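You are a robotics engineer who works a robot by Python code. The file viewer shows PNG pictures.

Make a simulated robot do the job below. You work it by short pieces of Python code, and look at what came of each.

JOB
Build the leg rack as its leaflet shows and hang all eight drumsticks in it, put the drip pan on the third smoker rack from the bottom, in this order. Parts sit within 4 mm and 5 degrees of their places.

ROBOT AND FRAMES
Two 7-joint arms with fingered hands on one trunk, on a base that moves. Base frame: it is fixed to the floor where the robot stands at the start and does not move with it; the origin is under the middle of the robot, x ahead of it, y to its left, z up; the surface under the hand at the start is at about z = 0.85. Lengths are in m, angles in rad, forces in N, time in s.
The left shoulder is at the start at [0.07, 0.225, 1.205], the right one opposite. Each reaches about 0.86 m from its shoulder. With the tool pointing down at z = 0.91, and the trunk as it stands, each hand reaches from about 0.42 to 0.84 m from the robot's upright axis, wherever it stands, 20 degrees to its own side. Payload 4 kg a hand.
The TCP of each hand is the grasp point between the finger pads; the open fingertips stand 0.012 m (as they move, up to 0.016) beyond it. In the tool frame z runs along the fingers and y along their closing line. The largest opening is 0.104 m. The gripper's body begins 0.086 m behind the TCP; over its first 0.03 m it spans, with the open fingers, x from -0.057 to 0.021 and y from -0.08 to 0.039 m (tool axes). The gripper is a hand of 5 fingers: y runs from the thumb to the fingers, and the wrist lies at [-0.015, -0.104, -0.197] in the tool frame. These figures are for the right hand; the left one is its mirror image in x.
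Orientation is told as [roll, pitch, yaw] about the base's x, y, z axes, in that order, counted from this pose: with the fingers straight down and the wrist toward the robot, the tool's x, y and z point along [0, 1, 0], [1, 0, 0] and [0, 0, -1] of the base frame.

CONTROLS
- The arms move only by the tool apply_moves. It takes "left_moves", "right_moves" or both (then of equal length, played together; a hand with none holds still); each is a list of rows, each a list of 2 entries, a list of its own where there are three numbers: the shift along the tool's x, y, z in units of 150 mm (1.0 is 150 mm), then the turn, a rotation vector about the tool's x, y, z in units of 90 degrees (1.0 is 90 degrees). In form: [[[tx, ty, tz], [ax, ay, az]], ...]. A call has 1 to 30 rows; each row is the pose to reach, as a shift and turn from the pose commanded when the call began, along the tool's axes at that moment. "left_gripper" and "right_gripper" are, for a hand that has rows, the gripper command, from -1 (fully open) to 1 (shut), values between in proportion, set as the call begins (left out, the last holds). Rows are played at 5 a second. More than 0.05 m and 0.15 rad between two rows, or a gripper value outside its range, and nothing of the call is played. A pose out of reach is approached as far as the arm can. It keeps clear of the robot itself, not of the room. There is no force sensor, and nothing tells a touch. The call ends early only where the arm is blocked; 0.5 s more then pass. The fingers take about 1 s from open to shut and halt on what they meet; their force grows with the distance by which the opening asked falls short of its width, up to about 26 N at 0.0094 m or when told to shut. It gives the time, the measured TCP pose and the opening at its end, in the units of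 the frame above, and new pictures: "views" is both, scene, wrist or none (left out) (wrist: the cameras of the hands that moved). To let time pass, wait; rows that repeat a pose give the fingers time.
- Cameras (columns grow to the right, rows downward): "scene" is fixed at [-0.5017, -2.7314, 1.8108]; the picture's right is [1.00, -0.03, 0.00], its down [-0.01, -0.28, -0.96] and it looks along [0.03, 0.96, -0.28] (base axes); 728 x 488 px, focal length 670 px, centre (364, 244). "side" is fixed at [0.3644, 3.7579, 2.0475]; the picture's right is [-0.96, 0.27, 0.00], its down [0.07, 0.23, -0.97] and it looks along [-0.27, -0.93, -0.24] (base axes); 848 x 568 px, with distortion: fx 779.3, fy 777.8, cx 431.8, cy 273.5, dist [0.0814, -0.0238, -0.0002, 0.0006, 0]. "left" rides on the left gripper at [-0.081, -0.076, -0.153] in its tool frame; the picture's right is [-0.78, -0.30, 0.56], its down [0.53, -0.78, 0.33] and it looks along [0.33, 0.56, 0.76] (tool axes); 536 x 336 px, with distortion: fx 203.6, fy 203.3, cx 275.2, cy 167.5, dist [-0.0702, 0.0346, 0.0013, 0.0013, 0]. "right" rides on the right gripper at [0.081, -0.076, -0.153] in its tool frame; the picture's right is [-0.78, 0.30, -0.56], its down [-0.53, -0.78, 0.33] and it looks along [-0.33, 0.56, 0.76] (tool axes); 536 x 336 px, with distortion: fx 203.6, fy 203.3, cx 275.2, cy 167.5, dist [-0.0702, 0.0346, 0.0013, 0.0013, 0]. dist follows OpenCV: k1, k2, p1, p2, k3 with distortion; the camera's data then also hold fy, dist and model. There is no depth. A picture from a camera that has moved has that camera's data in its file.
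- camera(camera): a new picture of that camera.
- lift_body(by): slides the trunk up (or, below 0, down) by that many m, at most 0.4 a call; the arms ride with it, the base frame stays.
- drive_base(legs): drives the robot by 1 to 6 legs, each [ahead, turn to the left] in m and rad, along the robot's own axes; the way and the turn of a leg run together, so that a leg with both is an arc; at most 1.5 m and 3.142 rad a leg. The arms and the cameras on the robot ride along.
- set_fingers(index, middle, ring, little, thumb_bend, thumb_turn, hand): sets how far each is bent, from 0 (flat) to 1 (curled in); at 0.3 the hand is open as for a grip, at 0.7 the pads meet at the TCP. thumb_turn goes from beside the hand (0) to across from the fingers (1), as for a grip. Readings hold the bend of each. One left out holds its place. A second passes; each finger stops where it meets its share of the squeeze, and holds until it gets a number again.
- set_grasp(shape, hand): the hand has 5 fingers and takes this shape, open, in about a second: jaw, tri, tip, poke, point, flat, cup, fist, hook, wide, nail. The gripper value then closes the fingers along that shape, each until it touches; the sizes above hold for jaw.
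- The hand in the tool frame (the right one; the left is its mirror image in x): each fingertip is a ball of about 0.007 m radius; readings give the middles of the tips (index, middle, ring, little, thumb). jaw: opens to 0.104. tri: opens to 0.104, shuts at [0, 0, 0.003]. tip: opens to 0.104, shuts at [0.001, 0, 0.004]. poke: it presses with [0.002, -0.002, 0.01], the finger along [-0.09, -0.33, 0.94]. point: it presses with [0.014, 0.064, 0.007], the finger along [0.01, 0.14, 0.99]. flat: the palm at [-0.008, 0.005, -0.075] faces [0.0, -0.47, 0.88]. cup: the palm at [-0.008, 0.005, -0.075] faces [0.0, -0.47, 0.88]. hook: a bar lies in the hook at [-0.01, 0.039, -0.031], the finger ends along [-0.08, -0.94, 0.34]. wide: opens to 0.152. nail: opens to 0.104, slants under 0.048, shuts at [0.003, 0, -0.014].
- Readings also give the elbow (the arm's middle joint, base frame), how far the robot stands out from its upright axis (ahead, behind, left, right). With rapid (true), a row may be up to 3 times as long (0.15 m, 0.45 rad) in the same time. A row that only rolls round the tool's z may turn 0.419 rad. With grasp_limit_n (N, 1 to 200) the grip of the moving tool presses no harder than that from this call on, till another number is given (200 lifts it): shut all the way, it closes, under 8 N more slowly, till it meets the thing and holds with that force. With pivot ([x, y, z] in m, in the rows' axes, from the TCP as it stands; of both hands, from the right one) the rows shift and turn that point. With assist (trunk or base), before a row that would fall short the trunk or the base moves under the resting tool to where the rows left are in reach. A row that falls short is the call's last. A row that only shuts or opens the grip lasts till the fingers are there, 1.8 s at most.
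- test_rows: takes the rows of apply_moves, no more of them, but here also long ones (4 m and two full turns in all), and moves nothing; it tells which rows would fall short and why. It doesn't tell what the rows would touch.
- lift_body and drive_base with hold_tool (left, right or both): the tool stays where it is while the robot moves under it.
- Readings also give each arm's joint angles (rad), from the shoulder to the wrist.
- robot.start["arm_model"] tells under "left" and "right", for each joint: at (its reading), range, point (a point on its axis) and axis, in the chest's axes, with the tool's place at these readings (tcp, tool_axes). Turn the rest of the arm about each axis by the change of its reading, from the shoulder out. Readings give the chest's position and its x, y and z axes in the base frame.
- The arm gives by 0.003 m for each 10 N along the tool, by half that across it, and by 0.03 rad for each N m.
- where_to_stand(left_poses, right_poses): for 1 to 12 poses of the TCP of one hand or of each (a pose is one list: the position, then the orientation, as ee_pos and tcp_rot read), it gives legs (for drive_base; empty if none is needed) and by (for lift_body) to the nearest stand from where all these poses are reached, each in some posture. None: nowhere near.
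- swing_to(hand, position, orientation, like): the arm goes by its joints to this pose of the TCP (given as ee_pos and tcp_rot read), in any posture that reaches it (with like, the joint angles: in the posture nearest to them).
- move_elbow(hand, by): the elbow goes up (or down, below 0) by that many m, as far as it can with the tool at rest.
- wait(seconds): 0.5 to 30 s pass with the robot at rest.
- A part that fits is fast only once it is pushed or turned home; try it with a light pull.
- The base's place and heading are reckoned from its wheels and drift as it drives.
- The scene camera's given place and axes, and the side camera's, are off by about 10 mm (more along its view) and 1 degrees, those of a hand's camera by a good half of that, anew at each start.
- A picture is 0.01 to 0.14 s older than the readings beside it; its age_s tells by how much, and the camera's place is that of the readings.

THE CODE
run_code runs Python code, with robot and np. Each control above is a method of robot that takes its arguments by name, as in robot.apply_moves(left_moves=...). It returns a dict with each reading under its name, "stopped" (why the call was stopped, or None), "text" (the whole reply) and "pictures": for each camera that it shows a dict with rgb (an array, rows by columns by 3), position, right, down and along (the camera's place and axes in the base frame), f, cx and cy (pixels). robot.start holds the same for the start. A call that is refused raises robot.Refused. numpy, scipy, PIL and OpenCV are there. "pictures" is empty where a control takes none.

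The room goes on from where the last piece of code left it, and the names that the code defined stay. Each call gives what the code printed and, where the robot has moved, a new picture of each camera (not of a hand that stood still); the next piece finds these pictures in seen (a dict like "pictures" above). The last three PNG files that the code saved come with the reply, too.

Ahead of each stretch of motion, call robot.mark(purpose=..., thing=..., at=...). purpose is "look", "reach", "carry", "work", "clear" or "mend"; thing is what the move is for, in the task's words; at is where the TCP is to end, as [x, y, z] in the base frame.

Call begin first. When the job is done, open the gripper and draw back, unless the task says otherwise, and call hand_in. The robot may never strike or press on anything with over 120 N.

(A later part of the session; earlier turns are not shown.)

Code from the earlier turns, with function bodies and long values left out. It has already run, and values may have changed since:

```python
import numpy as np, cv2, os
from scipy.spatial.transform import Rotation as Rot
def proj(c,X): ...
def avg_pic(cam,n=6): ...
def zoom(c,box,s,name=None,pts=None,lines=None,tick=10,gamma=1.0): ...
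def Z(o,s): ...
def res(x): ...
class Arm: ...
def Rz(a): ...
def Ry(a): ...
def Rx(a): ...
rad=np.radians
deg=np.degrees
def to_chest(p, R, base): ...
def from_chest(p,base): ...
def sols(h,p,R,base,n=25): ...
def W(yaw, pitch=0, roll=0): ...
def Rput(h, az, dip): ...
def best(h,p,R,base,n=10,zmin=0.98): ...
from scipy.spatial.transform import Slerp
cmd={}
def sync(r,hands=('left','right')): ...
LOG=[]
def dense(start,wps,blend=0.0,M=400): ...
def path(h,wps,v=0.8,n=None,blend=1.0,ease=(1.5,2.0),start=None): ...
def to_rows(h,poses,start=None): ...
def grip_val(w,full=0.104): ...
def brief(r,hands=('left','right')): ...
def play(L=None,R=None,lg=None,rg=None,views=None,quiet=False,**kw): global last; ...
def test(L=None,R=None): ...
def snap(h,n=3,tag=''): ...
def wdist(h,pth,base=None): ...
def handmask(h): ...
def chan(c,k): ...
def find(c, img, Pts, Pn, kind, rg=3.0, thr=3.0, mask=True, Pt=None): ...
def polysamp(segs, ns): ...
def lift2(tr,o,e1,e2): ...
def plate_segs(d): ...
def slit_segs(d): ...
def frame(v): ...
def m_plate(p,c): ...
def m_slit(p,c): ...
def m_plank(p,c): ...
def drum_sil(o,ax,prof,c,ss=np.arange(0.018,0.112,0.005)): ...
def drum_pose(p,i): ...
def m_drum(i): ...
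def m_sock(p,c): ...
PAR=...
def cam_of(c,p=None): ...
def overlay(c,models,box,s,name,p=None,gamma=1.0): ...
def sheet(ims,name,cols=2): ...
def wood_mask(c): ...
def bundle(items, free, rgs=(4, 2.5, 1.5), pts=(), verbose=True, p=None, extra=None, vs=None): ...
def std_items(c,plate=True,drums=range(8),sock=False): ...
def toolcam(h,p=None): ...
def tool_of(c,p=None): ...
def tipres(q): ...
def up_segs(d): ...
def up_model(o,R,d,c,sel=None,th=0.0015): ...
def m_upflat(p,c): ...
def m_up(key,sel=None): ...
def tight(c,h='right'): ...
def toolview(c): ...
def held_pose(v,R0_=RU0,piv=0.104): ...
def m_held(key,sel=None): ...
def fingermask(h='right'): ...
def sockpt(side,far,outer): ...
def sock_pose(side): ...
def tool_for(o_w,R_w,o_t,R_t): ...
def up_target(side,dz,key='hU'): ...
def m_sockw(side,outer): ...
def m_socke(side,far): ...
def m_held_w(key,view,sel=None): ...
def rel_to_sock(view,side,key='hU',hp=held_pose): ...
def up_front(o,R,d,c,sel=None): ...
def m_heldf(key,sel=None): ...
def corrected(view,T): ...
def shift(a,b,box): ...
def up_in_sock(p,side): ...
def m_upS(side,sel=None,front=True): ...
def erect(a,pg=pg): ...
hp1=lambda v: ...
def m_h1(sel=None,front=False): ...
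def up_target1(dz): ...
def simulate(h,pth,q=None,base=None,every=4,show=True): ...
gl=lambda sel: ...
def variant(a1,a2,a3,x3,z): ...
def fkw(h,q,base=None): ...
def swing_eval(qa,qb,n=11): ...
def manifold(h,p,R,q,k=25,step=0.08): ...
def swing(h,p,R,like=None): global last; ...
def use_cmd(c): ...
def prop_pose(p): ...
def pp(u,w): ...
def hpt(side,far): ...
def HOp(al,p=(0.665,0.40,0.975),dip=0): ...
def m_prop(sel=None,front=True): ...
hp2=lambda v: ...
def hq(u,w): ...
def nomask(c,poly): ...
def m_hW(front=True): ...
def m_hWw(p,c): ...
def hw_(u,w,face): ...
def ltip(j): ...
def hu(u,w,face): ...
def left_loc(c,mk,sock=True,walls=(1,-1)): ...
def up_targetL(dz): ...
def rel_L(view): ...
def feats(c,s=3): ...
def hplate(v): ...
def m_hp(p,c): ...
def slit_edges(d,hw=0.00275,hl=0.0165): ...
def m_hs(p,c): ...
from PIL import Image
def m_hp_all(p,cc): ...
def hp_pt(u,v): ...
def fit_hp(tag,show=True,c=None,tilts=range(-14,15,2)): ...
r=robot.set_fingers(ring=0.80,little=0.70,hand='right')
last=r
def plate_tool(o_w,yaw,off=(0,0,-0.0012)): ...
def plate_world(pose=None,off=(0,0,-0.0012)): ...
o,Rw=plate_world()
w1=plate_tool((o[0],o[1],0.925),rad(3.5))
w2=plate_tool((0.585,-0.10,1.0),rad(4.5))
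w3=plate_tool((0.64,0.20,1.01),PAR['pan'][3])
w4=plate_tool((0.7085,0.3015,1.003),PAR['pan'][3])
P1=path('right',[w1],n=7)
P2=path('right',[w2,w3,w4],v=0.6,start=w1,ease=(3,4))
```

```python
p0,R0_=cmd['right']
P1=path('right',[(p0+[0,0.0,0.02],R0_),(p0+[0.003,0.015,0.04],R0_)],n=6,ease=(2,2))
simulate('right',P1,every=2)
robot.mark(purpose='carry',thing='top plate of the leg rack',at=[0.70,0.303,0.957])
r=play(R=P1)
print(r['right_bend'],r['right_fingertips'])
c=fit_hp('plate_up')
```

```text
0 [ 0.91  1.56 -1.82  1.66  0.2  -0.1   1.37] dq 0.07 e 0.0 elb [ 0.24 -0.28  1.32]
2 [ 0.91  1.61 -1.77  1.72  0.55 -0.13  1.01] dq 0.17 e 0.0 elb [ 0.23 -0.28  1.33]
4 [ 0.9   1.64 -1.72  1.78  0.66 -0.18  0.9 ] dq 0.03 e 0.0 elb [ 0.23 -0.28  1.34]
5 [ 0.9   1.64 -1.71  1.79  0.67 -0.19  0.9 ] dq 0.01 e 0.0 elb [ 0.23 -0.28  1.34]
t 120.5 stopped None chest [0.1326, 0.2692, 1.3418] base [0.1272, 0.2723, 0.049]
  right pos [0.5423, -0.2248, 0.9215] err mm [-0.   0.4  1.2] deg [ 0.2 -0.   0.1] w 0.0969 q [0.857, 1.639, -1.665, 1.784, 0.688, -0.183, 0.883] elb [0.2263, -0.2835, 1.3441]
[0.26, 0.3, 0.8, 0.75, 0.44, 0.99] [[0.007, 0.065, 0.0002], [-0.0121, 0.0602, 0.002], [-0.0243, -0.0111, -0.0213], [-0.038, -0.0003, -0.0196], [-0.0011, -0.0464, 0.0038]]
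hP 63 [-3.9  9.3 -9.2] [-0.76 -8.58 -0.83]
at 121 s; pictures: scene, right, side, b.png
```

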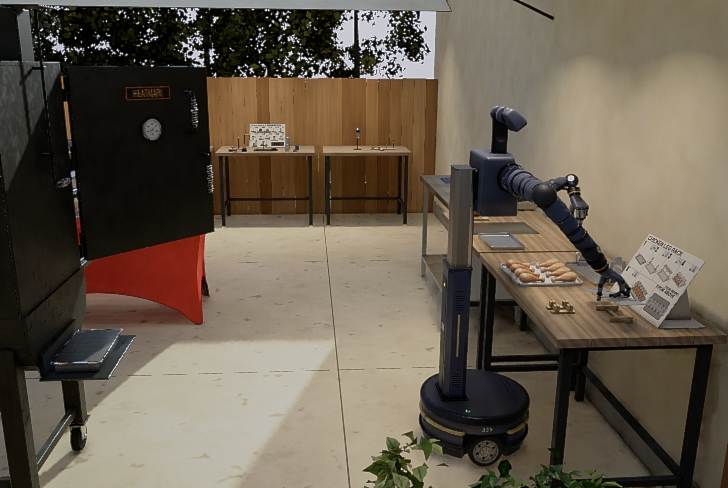

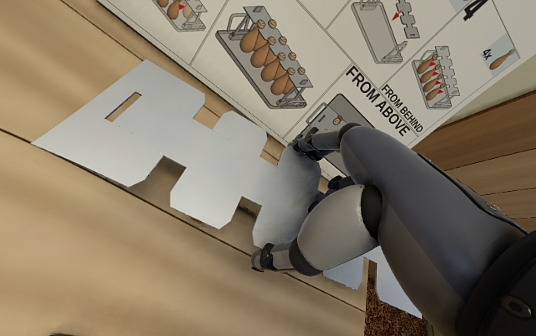

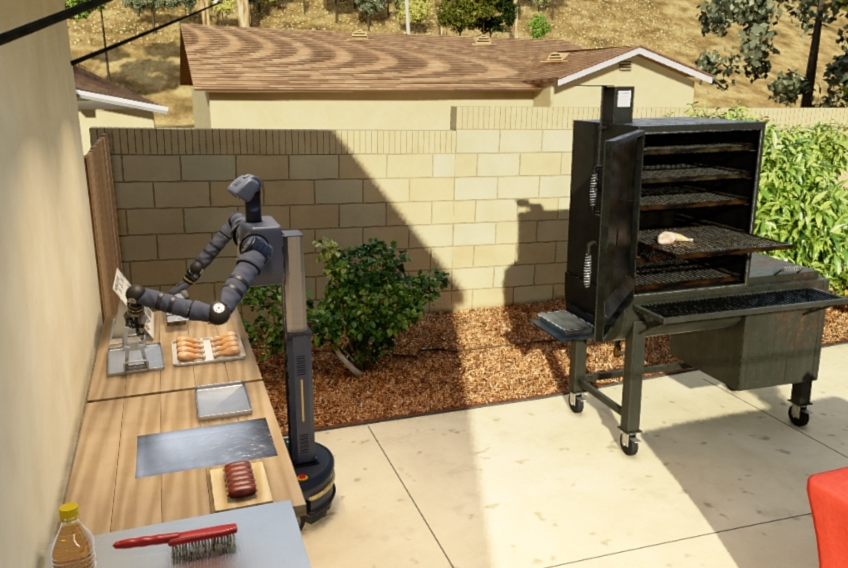

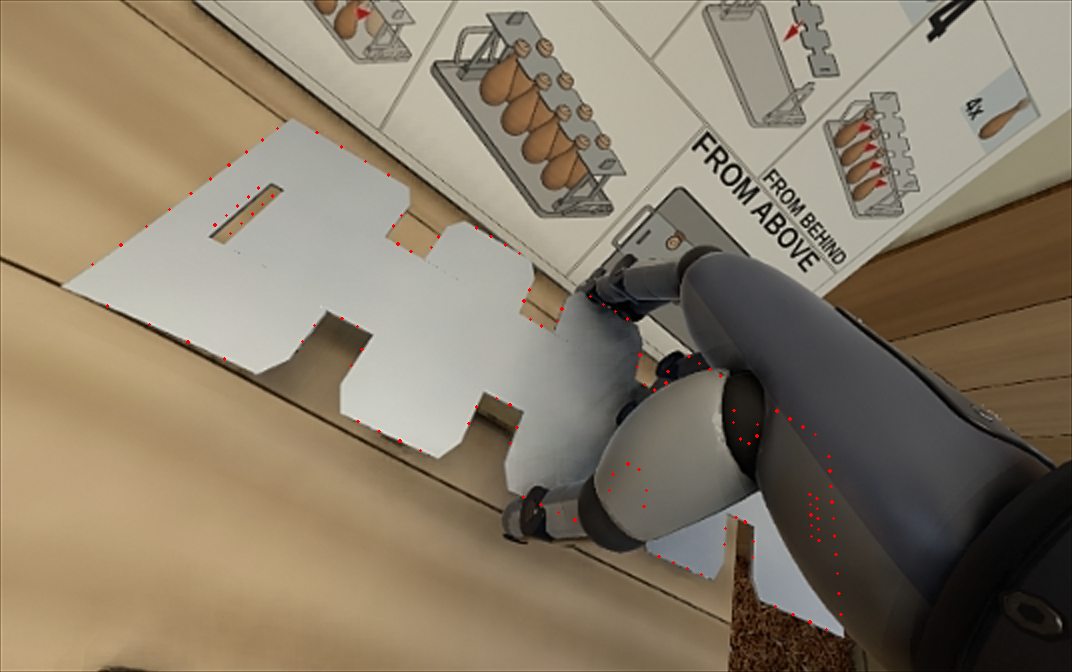

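```python
w4=plate_tool((0.7085,0.3015,1.002),PAR['pan'][3]); w3=plate_tool((0.645,0.19,1.02),PAR['pan'][3])
p0,R0_=cmd['right']
w2=(np.array([0.565,-0.10,0.995]),Slerp([0,1],Rot.from_matrix([R0_,w4[1]]))([0.35]).as_matrix()[0])
P2=path('right',[w2,w3,w4],v=0.6,ease=(3,4))
print(len(P2)); simulate('right',P2,every=4)
for i in range(0,len(P2),3):
    o,Rw=plate_world(P2[i]); print(i,(o+Rw@[0.05,0.165,-0.003]).round(3),(o+Rw@[0.05,-0.165,-0.003]).round(3))
t=test(R=P2); print(t[:60])
assert 'every row is in reach' in t
r=play(R=P2)
print(r['right_bend'],r['right_fingertips'])
c=fit_hp('plate_hover'); cl=snap('left',3,'plate_hover'); cl['id']=len(LOG)-1
```

```text
23
0 [ 0.86  1.64 -1.67  1.8   0.67 -0.2   0.9 ] dq 0.02 e 0.0 elb [ 0.23 -0.28  1.34]
4 [ 0.94  1.64 -1.58  2.05  0.68 -0.47  0.97] dq 0.08 e 0.0 elb [ 0.23 -0.28  1.34]
8 [ 1.01  1.44 -1.52  2.21  0.62 -0.79  1.17] dq 0.08 e 0.0 elb [ 0.28 -0.27  1.31]
12 [ 1.05  1.1  -1.48  2.19  0.57 -1.08  1.33] dq 0.09 e 0.0 elb [ 0.38 -0.23  1.26]
16 [ 1.09  0.73 -1.47  2.03  0.57 -1.24  1.42] dq 0.09 e 0.0 elb [ 0.45 -0.15  1.22]
20 [ 1.12  0.42 -1.47  1.7   0.57 -1.24  1.41] dq 0.07 e 0.0 elb [ 0.5  -0.05  1.21]
22 [ 1.13  0.38 -1.47  1.65  0.57 -1.23  1.4 ] dq 0.01 e 0.0 elb [ 0.5  -0.04  1.21]
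0 [ 0.591 -0.058  0.904] [ 0.614 -0.384  0.953]
3 [0.601 0.001 0.943] [ 0.625 -0.326  0.984]
6 [0.616 0.081 0.983] [ 0.641 -0.247  1.014]
9 [0.636 0.167 0.996] [ 0.662 -0.161  1.016]
12 [0.656 0.254 1.005] [ 0.684 -0.075  1.017]
15 [0.677 0.34  1.014] [0.706 0.011 1.016]
18 [0.714 0.419 1.007] [0.744 0.091 1.007]
21 [0.742 0.467 1.   ] [0.771 0.138 1.   ]
every row is in reach
right fingertips at the last pose, as 
t 125.7 stopped None chest [0.1327, 0.2695, 1.3418] base [0.1272, 0.2723, 0.049]
  right pos [0.6989, 0.3067, 0.9947] err mm [ 0.2  0.7 -0.1] deg [0.2 0.1 0. ] w 0.0828 q [1.187, 0.382, -1.546, 1.648, 0.606, -1.19, 1.45] elb [0.5067, -0.0399, 1.2248]
[0.3, 0.31, 0.8, 0.7, 0.52, 0.99] [[0.0075, 0.0606, 0.0029], [-0.0126, 0.0567, 0.0019], [-0.025, -0.0115, -0.0198], [-0.0427, 0.0088, -0.0112], [-0.0021, -0.0372, 0.0035]]
hP 13 [-7.1 11.3  5.4] [ 0.04 -7.2   0.43]
at 126 s; pictures: scene, right, side, b.png
```

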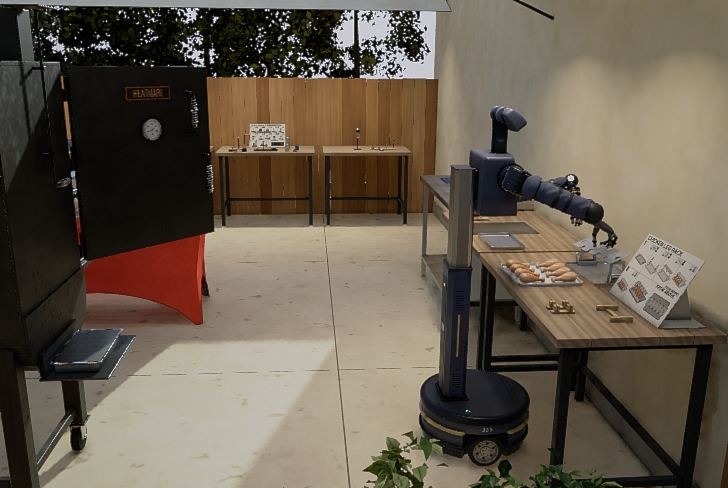

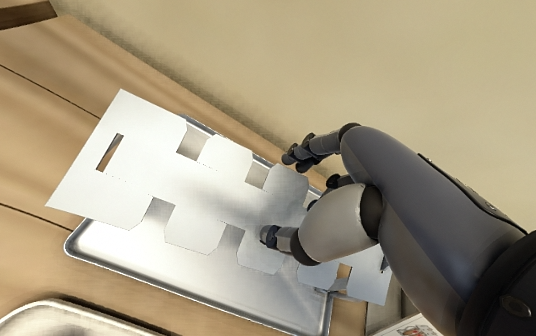

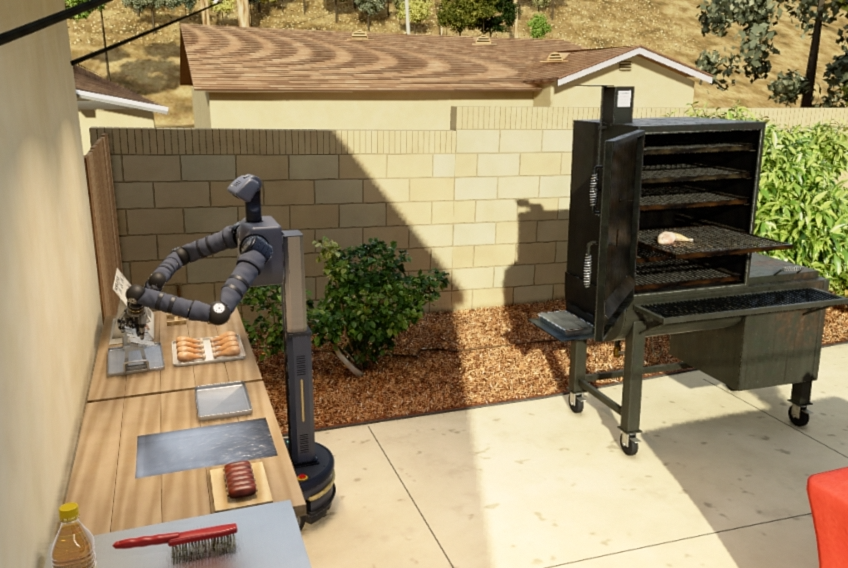

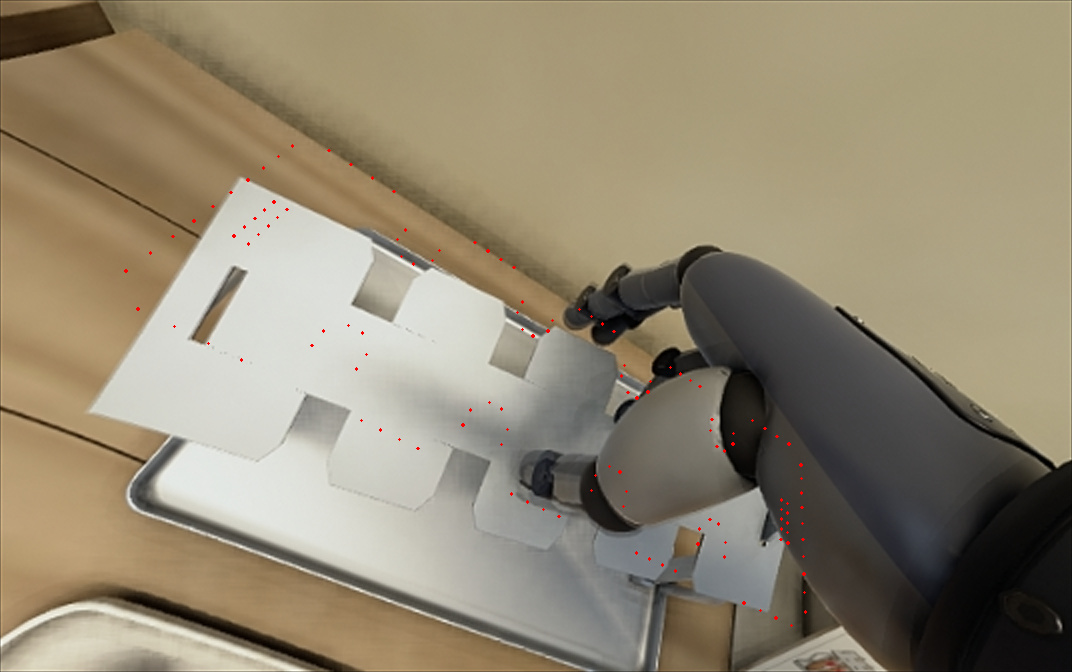

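```python
c=snap('right',4,'plate_fell'); c['id']=len(LOG)-1; use_cmd(c)
cl=snap('left',4,'plate_fell'); cl['id']=len(LOG)-1
zoom(c,(20,60,420,336),3,'/tmp/a.png',tick=20)
zoom(cl,(180,20,400,230),5,'/tmp/b.png',tick=20)
cs_=avg_pic('scene',3); cd_=avg_pic('side',3)
A=zoom(cs_,(560,210,650,295),8,tick=0); B=zoom(cd_,(95,295,185,380),8,tick=0)
I=Image.new('RGB',(A.width+B.width,A.height)); I.paste(A,(0,0)); I.paste(B,(A.width,0)); I.save('/tmp/c.png')
```

```text
at 126 s; pictures: a.png, b.png, c.png
```

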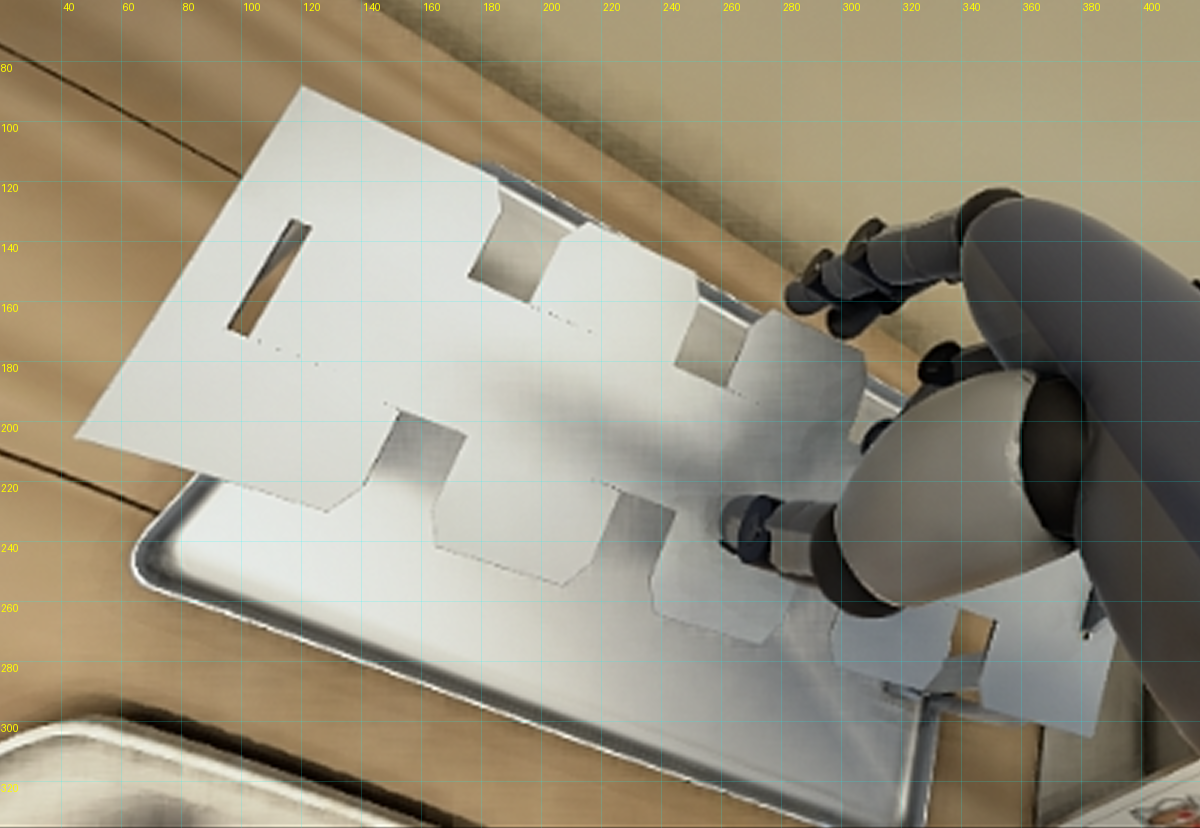

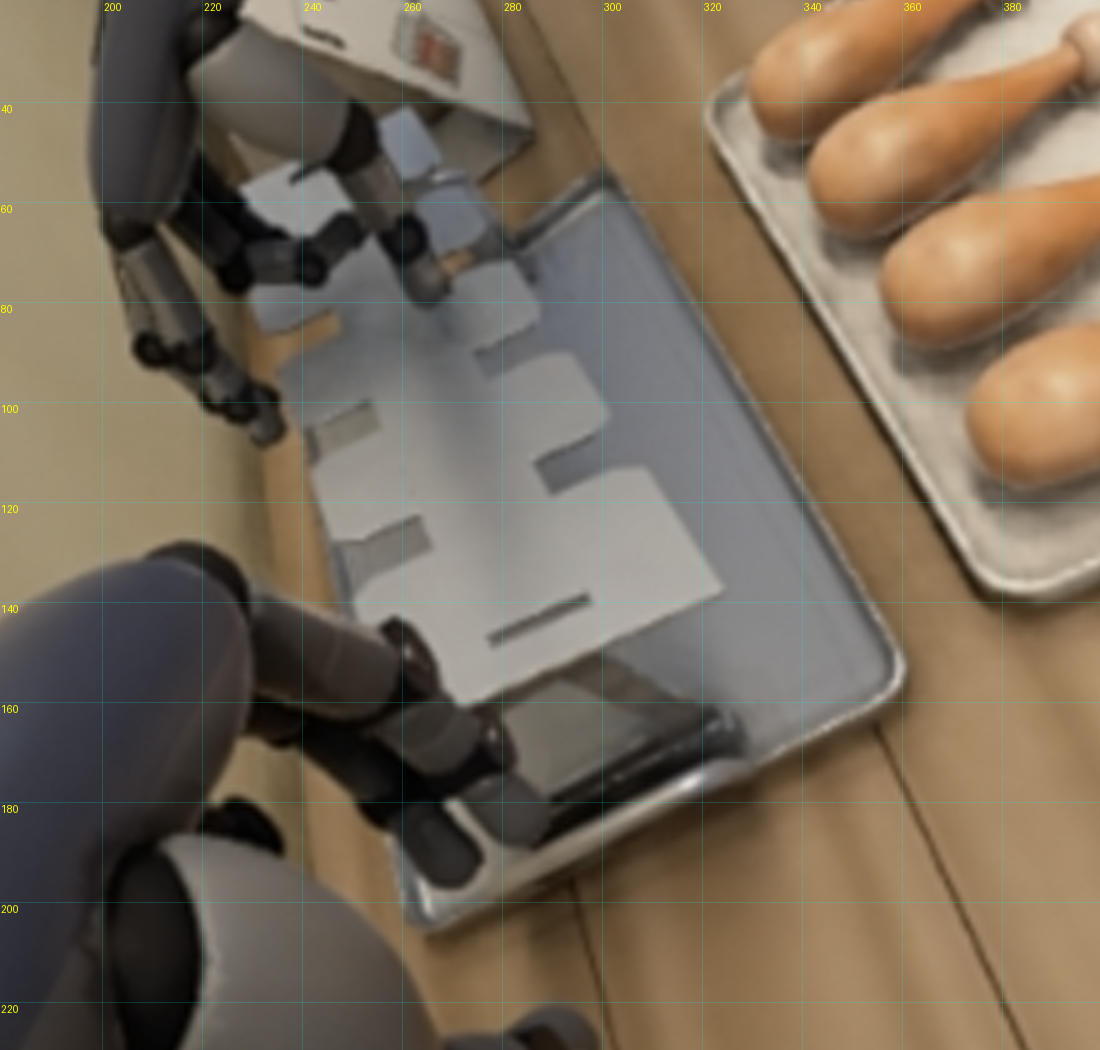

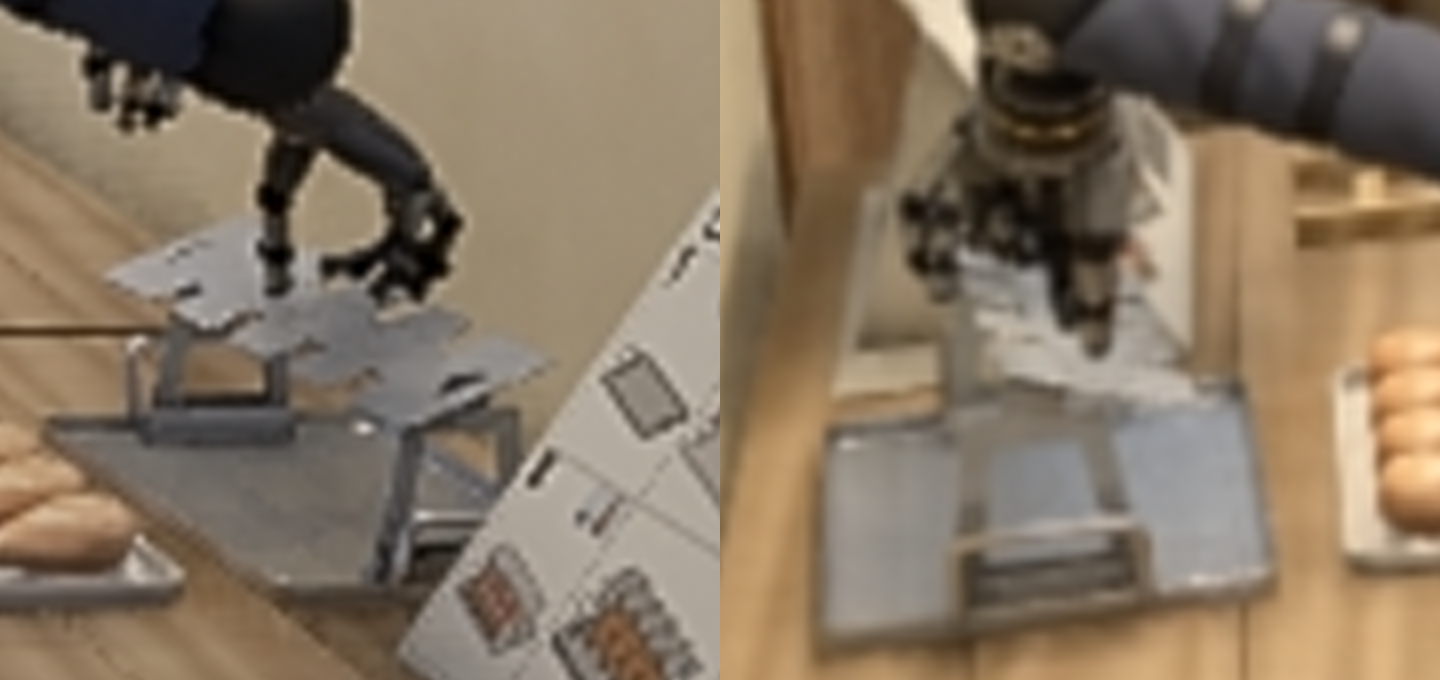

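```python
def pl_pt(u,v,w=0):
    def f(p): o,R=frame(p['plate']); return o+R@[u,v,w]
    return f
PAR['plate']=np.array([0.70,0.30,0.975,0.09,0,-0.2])
# the left view: same still pose as before -> localise it on table and tray
mk=np.ones((336,536),bool); mk[:215,:330]=False; mk[215:,:310]=False
left_loc(cl,mk,sock=False)
W_=0.05;Lh=0.165
pts=[(c,pl_pt(W_,Lh),(120.0,88.0),0.7),(c,pl_pt(-W_,Lh),(44.3,205.3),0.7),(c,pl_pt(-W_,-Lh),(383.5,305.3),0.7),
     (c,pl_pt(0.0202,0.105),(175.3,151.5),0.7),(c,pl_pt(0.0202,0.087),(195.7,160.3),0.7),(c,pl_pt(-0.0202,0.105),(152.7,196.5),0.7),(c,pl_pt(-0.0202,0.087),(174.7,204.5),0.7),
     (c,pl_pt(0.0202,0.041),(244,181.3),0.7),(c,pl_pt(-0.0202,0.023),(244.3,230),0.7),(c,pl_pt(-0.0202,-0.105),(351.5,266.5),0.7)]
bundle([],['plate'],rgs=(1,),pts=pts)
print(deg(PAR['plate'][3:]))
print(proj(cam_of(cl),pl_pt(-W_,Lh)(PAR)),'obs',(324.5,137.5))
a=overlay(c,[m_plate,m_slit,m_upS(1),m_upS(-1),m_sock],(20,60,420,336),3,'/tmp/a.png')
b=overlay(cl,[m_plate,m_slit,m_upS(1),m_upS(-1),m_sock],(180,20,400,230),5,'/tmp/b.png')
```

```text
fit-cmd [-1.9 -1.2  2.1] [ 0.26  0.02 -0.3 ]
{} [array([1.6, 1.7]), array([-6.6, -0.2]), array([0.3, 0. ]), array([0.3, 0.3]), array([0.1, 0.3]), array([-0.2, -0.4]), array([-0.1, -0.3]), array([-0.7, -0.3]), array([ 0.7, -0.4]), array([-0.6, -0.7])]
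plate [ 0.6965  0.299   0.972   0.1818  0.0156 -0.2511] sd [ 0.3  0.3  0.7  2.2  9.2 30.8]
[ 10.4146   0.8964 -14.387 ]
[322.3028 136.663 ] obs (324.5, 137.5)
at 126 s; pictures: a.png, b.png
```

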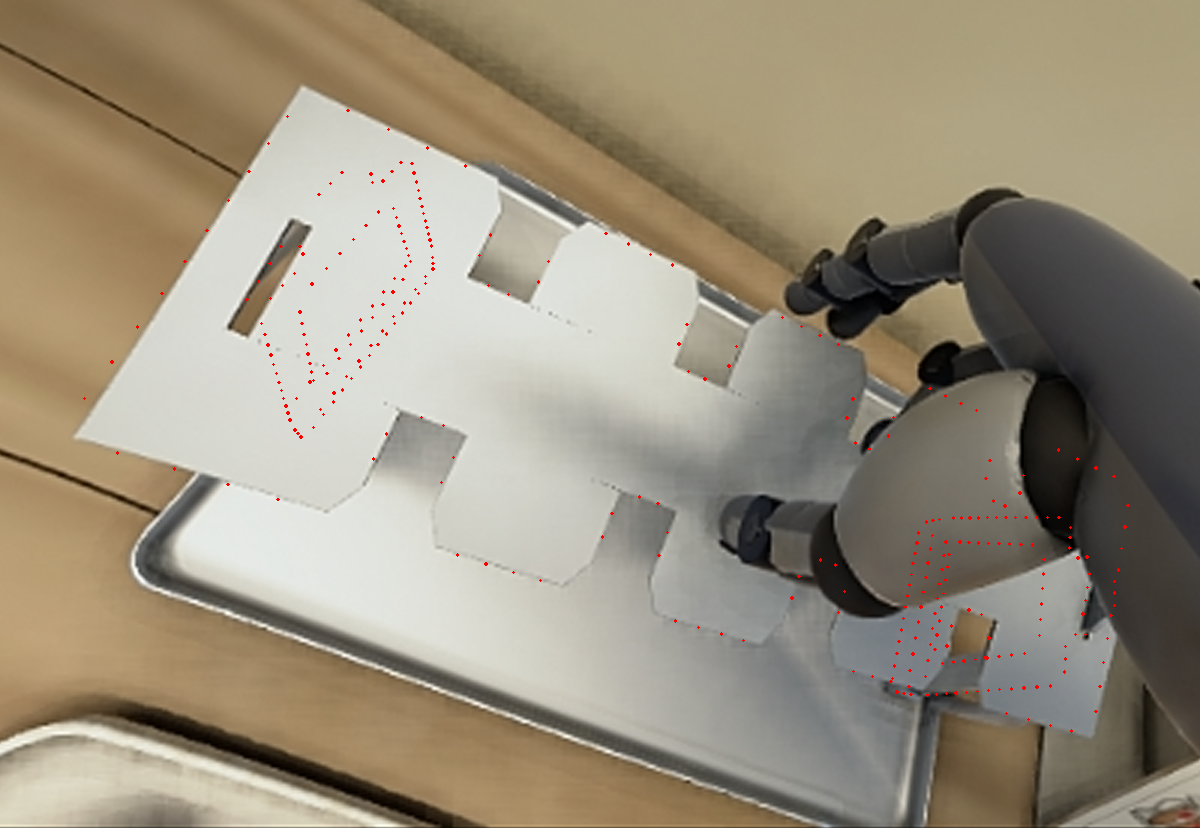

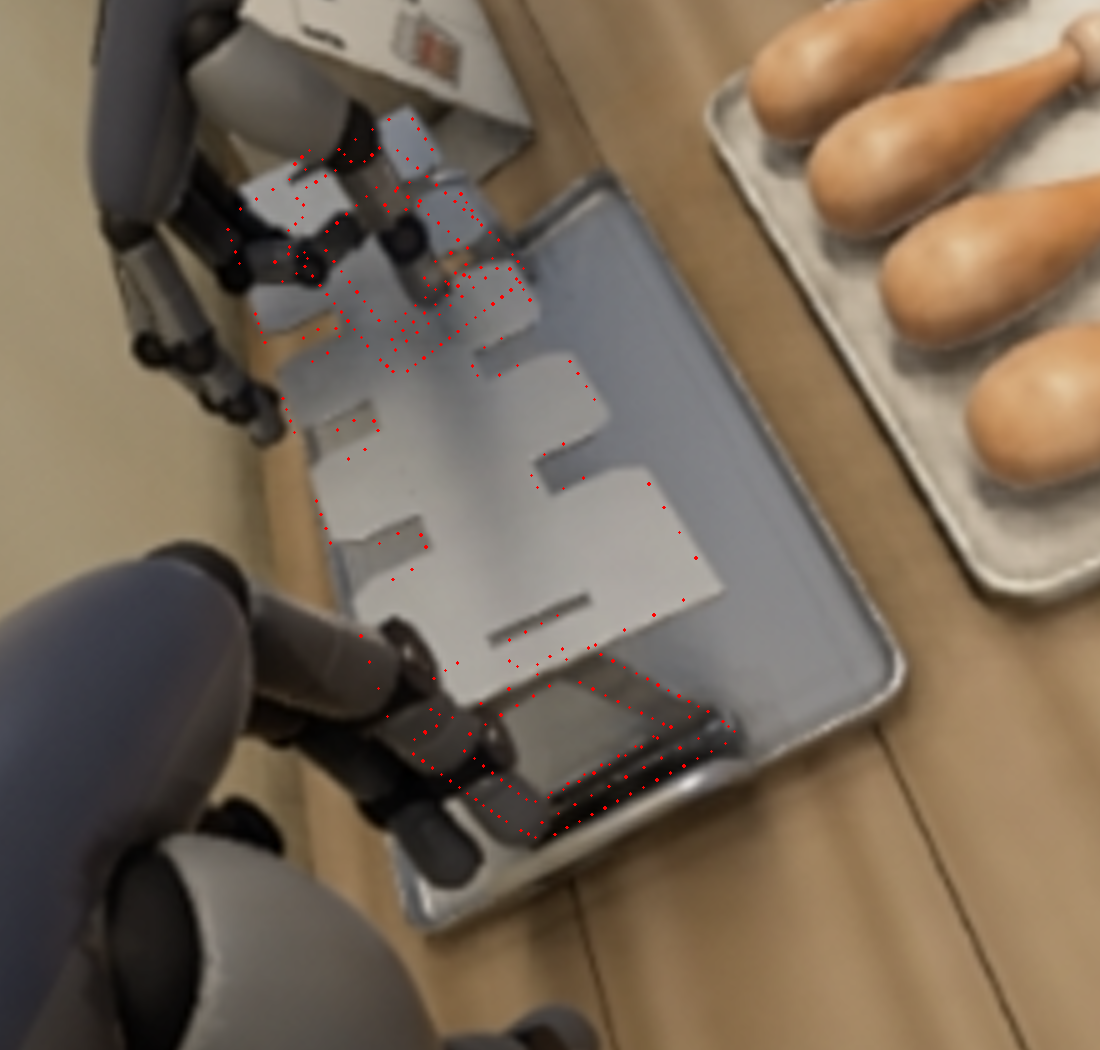

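```python
for k in range(3): bundle([],['plate'],rgs=(1,),pts=[(a,b,c_,3.0 if k==0 else 0.7) for a,b,c_,d in pts],verbose=(k==2))
print(deg(PAR['plate'][3:]))
ptsL=[(cl,pl_pt(-W_,Lh),(324.5,137.5),0.7),(cl,pl_pt(-W_,-Lh),(261.5,40.8),0.7),(cl,pl_pt(-0.0202,0.105),(289.7,118.7),0.7),(cl,pl_pt(0.0202,0.105),(266.3,129.3),0.7),(cl,pl_pt(0.0202,0.087),(263.5,122.5),0.7),(cl,pl_pt(-0.0202,0.087),(286.2,111.8),0.7),(cl,pl_pt(0.0202,0.023),(253.8,99.5),0.7),(cl,pl_pt(-0.0202,0.023),(274.3,90.3),0.7)]
v1,v2='v%d'%c['id'],'v%d'%cl['id']
bundle([],['plate',v1,v2],rgs=(1,1),pts=pts+ptsL,vs=np.array([.001]*3+[.003]*3))
print(deg(PAR['plate'][3:]))
po,Rp_=frame(PAR['pan'])
def inpan(x): return ((x-po)@Rp_*[1,1,0]+[0,0,x[2]])
for s in (1,-1):
    for u in (-0.05,-0.0165,0,0.0165,0.05): print(s,u,(inpan(pl_pt(u,s*0.1478)(PAR))*1000).round(1))
def m_sl(p,cc):
    o,R=frame(p['plate']); d=p['pld'].copy(); d[5]=0.1475; return lift2(slit_edges(d),o,R[:,0],R[:,1])
a=overlay(c,[m_plate,m_sl,m_upS(1),m_upS(-1)],(20,60,420,336),3,'/tmp/a.png')
b=overlay(cl,[m_plate,m_sl,m_upS(1),m_upS(-1)],(180,20,400,230),5,'/tmp/b.png')
p,R=cmd['right']; print([(inpan(p+R@t)*1000).round(1) for t in np.array(last['right_fingertips'])])
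```

```text
{} [array([-0.1, -0. ]), array([-0.1, -0.2]), array([-0.1,  0.1]), array([-0. ,  0.3]), array([-0.1,  0.3]), array([ 0.2, -0.1]), array([ 0., -0.]), array([-0.2, -0.1]), array([ 0.4, -0.2]), array([ 0.1, -0. ])]
plate [ 0.6958  0.2988  0.9733  0.181  -0.0005 -0.3446] sd [ 0.3  0.3  0.5  2.1  3.5 10.9]
[ 10.3714  -0.0264 -19.7444]
{} [array([-0.2, -0. ]), array([-0.1, -0.1]), array([-0.1,  0.1]), array([-0.1,  0.3]), array([-0.1,  0.3]), array([ 0.1, -0. ]), array([0., 0.]), array([-0.2, -0.1]), array([ 0.5, -0.1]), array([ 0.2, -0. ]), array([-0.6,  0. ]), array([0.2, 0.1]), array([0.1, 0.3]), array([0.2, 0.2]), array([-0. , -0.3]), array([-0.2,  0.1]), array([0.2, 0. ]), array([-0.1, -0.1])]
plate [ 0.6951  0.2987  0.9734  0.182  -0.0009 -0.3444] sd [1.  1.  1.  3.3 4.2 9.9]
v56 [-0.0001  0.0004 -0.0004  0.0006  0.0004  0.0009] sd [0.9 0.9 0.9 2.8 2.8 2.7]
v57 [-0.0004  0.0003  0.0003  0.0012  0.0009 -0.0002] sd [0.8 0.8 1.  2.4 2.5 2.8]
[ 10.4294  -0.0498 -19.7334]
1 -0.05 [-74.  141.3 956.4]
1 -0.0165 [-42.6 144.2 967.7]
1 0 [-27.1 145.6 973.3]
1 0.0165 [-11.6 147.  978.9]
1 0.05 [ 19.8 149.9 990.2]
-1 -0.05 [ -46.9 -153.1  956.7]
-1 -0.0165 [ -15.5 -150.2  968. ]
-1 0 [  -0.1 -148.7  973.6]
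-1 0.0165 [  15.4 -147.3  979.1]
-1 0.05 [  46.8 -144.4  990.4]
[array([ 51.4,  12.4, 992.2]), array([ 47.2,  -7.6, 990.2]), array([ -20.9,  -22.1, 1010.8]), array([ -1. , -38.6, 999.4]), array([-46.5,   4.3, 991.5])]
at 126 s; pictures: a.png, b.png
```

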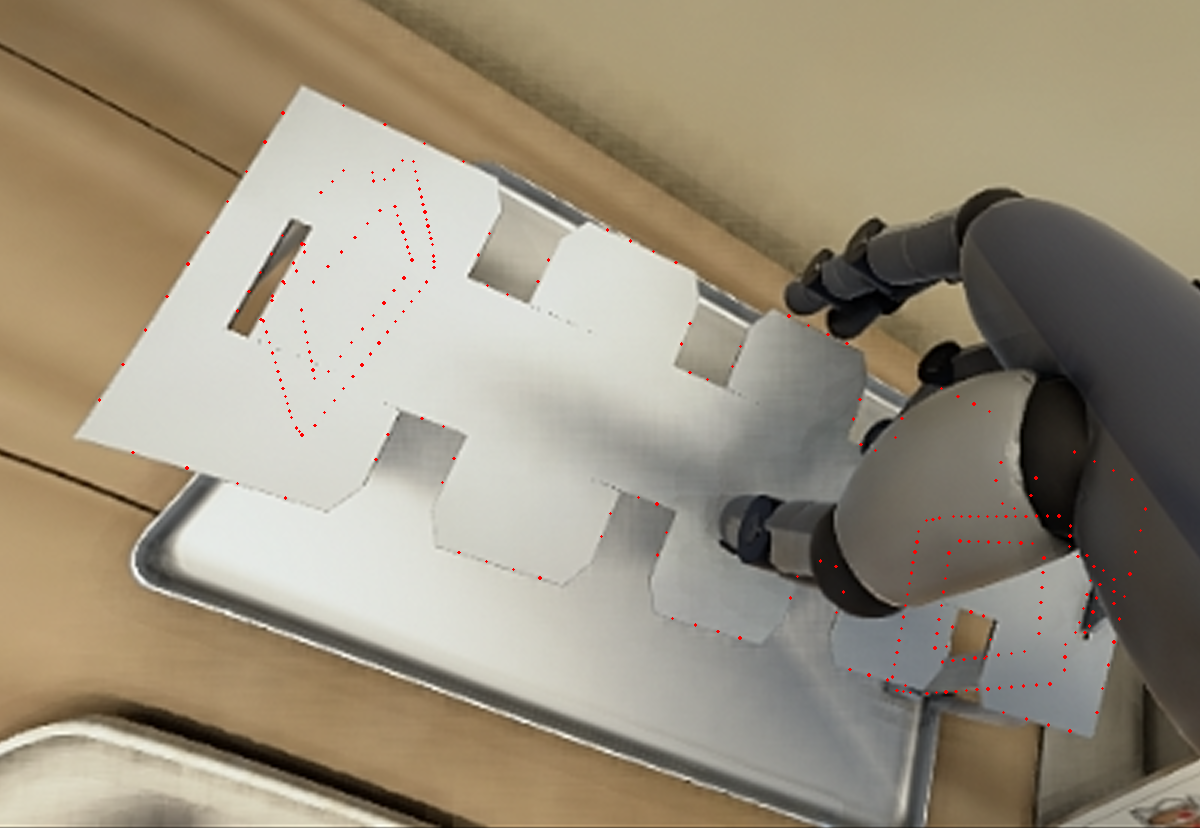

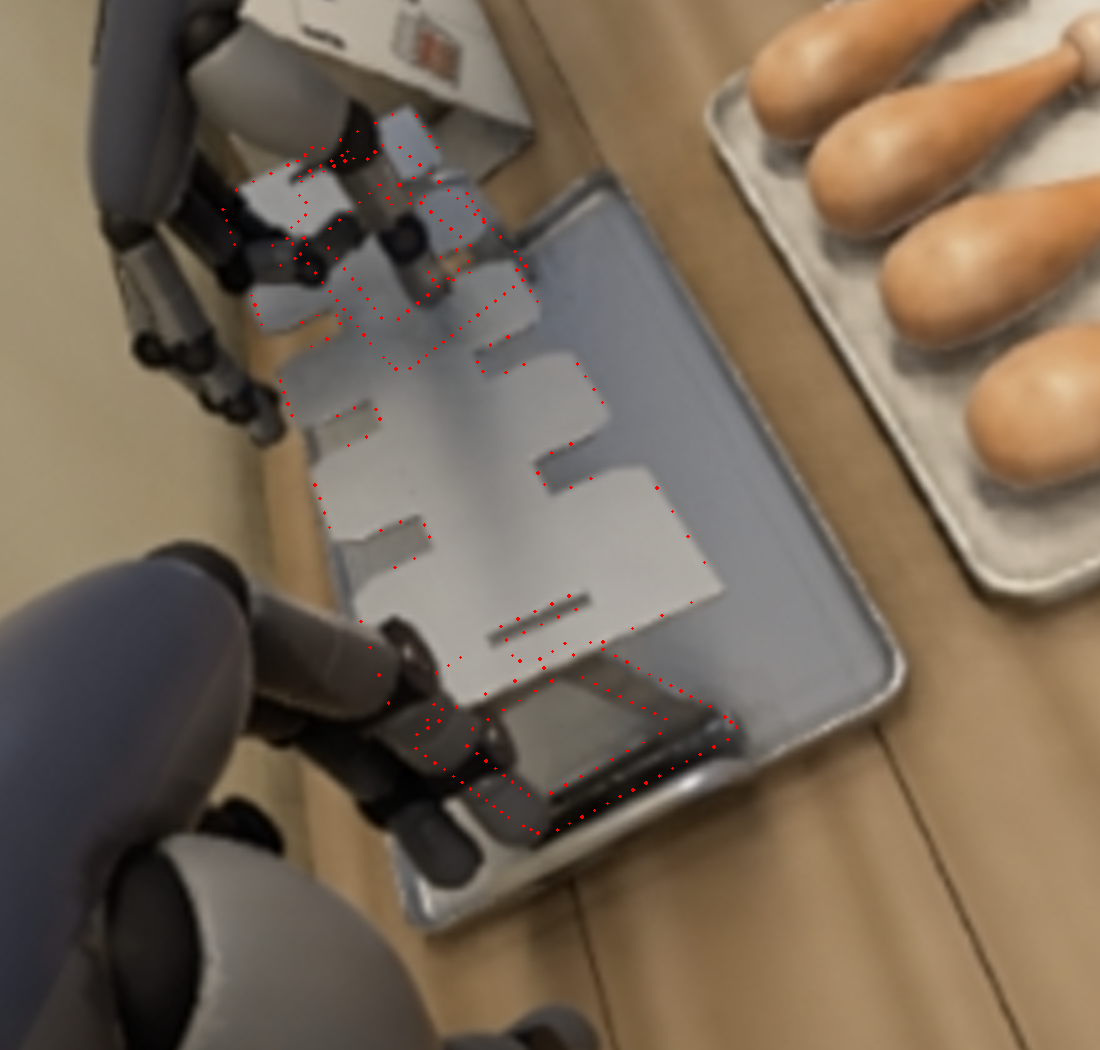

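```python
def m_tab(side):
    def f(p,cc):
        o,R=up_in_sock(p,side); d=p['upd']
        S=[((-d[2],d[3]),(-d[4],d[3])),((-d[4],d[3]),(-d[4],d[5])),((-d[4],d[5]),(d[4],d[5])),((d[4],d[5]),(d[4],d[3])),((d[4],d[3]),(d[2],d[3]))]
        return lift2(polysamp(S,[8,8,12,8,8]),o,R[:,1],R[:,2])
    return f
A1=zoom(c,(85,120,145,185),10,tick=0); A2=overlay(c,[m_tab(1)],(85,120,145,185),10,None)
B1=zoom(c,(355,225,415,290),10,tick=0,gamma=0.7); B2=overlay(c,[m_tab(-1),m_sl],(355,225,415,290),10,None,gamma=0.7)
I=Image.new('RGB',(1200,1300)); I.paste(A1,(0,0)); I.paste(A2,(600,0)); I.paste(B1,(0,650)); I.paste(B2,(600,650)); I.save('/tmp/a.png')
A1=zoom(cl,(255,120,335,190),8,tick=0,gamma=0.8); A2=overlay(cl,[m_tab(1),m_upS(1)],(255,120,335,190),8,None,gamma=0.8)
B1=zoom(cl,(215,25,295,95),8,tick=0,gamma=0.8); B2=overlay(cl,[m_tab(-1)],(215,25,295,95),8,None,gamma=0.8)
I=Image.new('RGB',(1280,1120)); I.paste(A1,(0,0)); I.paste(A2,(640,0)); I.paste(B1,(0,560)); I.paste(B2,(640,560)); I.save('/tmp/b.png')
```

```text
at 126 s; pictures: a.png, b.png
```

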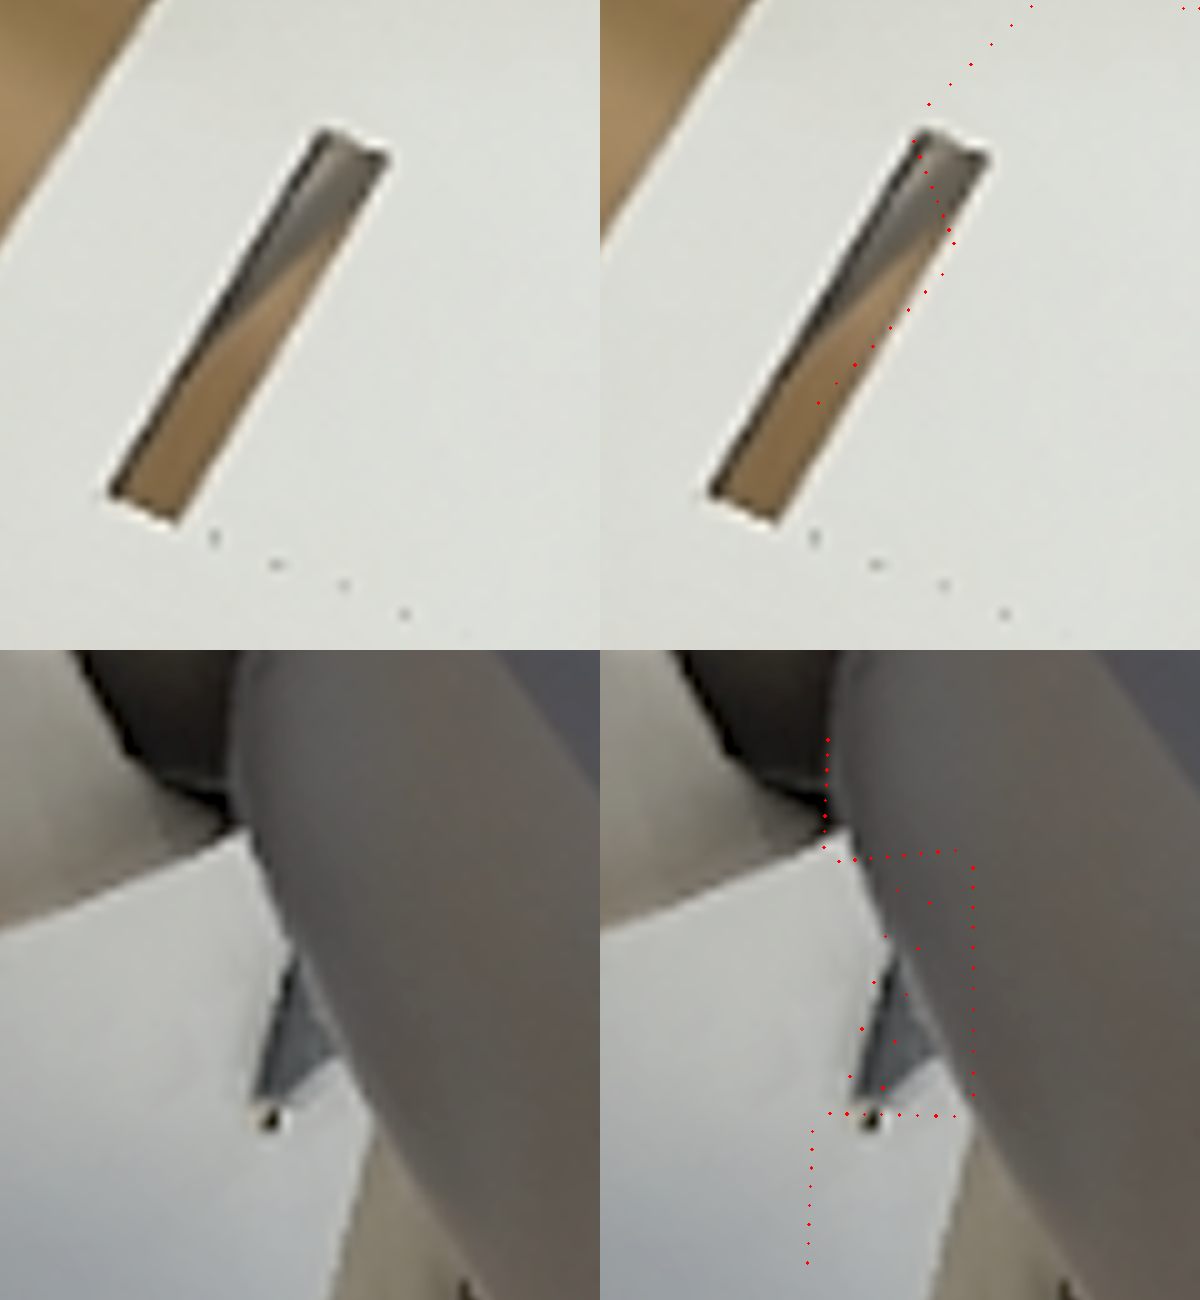

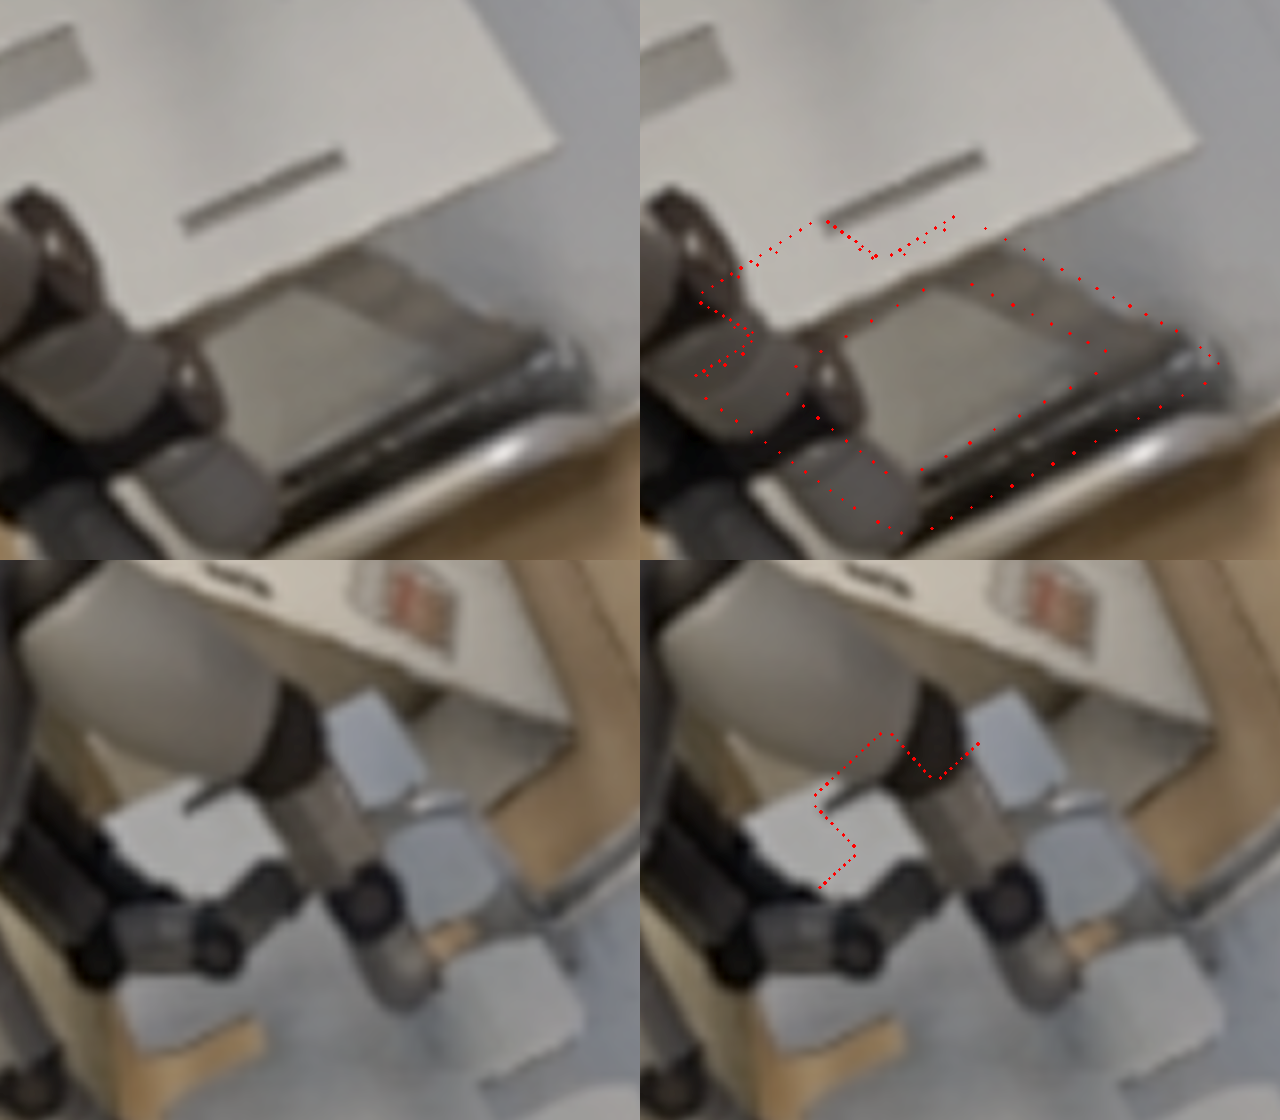

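```python
po,Rp_=frame(PAR['pan']); po=np.array([po[0],po[1],0.0])
def pw(u,v,z): return po+Rp_@[u,v,0]+[0,0,z]
offL=np.array([-0.001,0.0003,0.0023]); offR=np.array([0,0.0003,-0.0012])
RL_=Rp_@W(-90,20)
print(RL_.round(3))
pre=(pw(-0.096,0.140,0.945)-offL,RL_)
mid=(pw(-0.110,0.180,0.985)-offL,Slerp([0,1],Rot.from_matrix([cmd['left'][1],RL_]))([0.7]).as_matrix()[0])
PL=path('left',[mid,pre],v=0.7)
p,R=cmd['right']; PR=path('right',[(p+[0,-0.02,0.04],R)],n=5)
simulate('left',PL,every=3); t=test(L=PL,R=PR); print(t[:500])
print('right cam',inpan(c['position']))
```

```text
[[ 0.936  0.09   0.341]
 [ 0.085 -0.996  0.031]
 [ 0.342  0.    -0.94 ]]
0 [ 0.65  0.68 -0.41  1.51  1.41 -1.59 -1.07] dq 0.05 e 0.0 elb [0.35 0.71 1.15]
3 [ 0.35  0.7  -0.41  1.89  1.23 -1.32 -1.02] dq 0.1 e 0.0 elb [0.29 0.71 1.11]
6 [ 0.27  0.61 -0.51  1.89  1.03 -1.16 -1.08] dq 0.02 e 0.0 elb [0.27 0.68 1.08]
every row is in reach
left fingertips at the last pose, as now bent (base frame): [[0.597, 0.409, 0.938], [0.613, 0.41, 0.944], [0.605, 0.439, 1.006], [0.614, 0.442, 1.015], [0.6, 0.454, 0.942]]
right fingertips at the last pose, as now bent (base frame): [[0.75, 0.296, 1.031], [0.752, 0.279, 1.029], [0.69, 0.257, 1.051], [0.715, 0.243, 1.039], [0.674, 0.284, 1.031]]
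right cam [-0.0823  0.0643  1.1578]
at 126 s; pictures: scene, side
```

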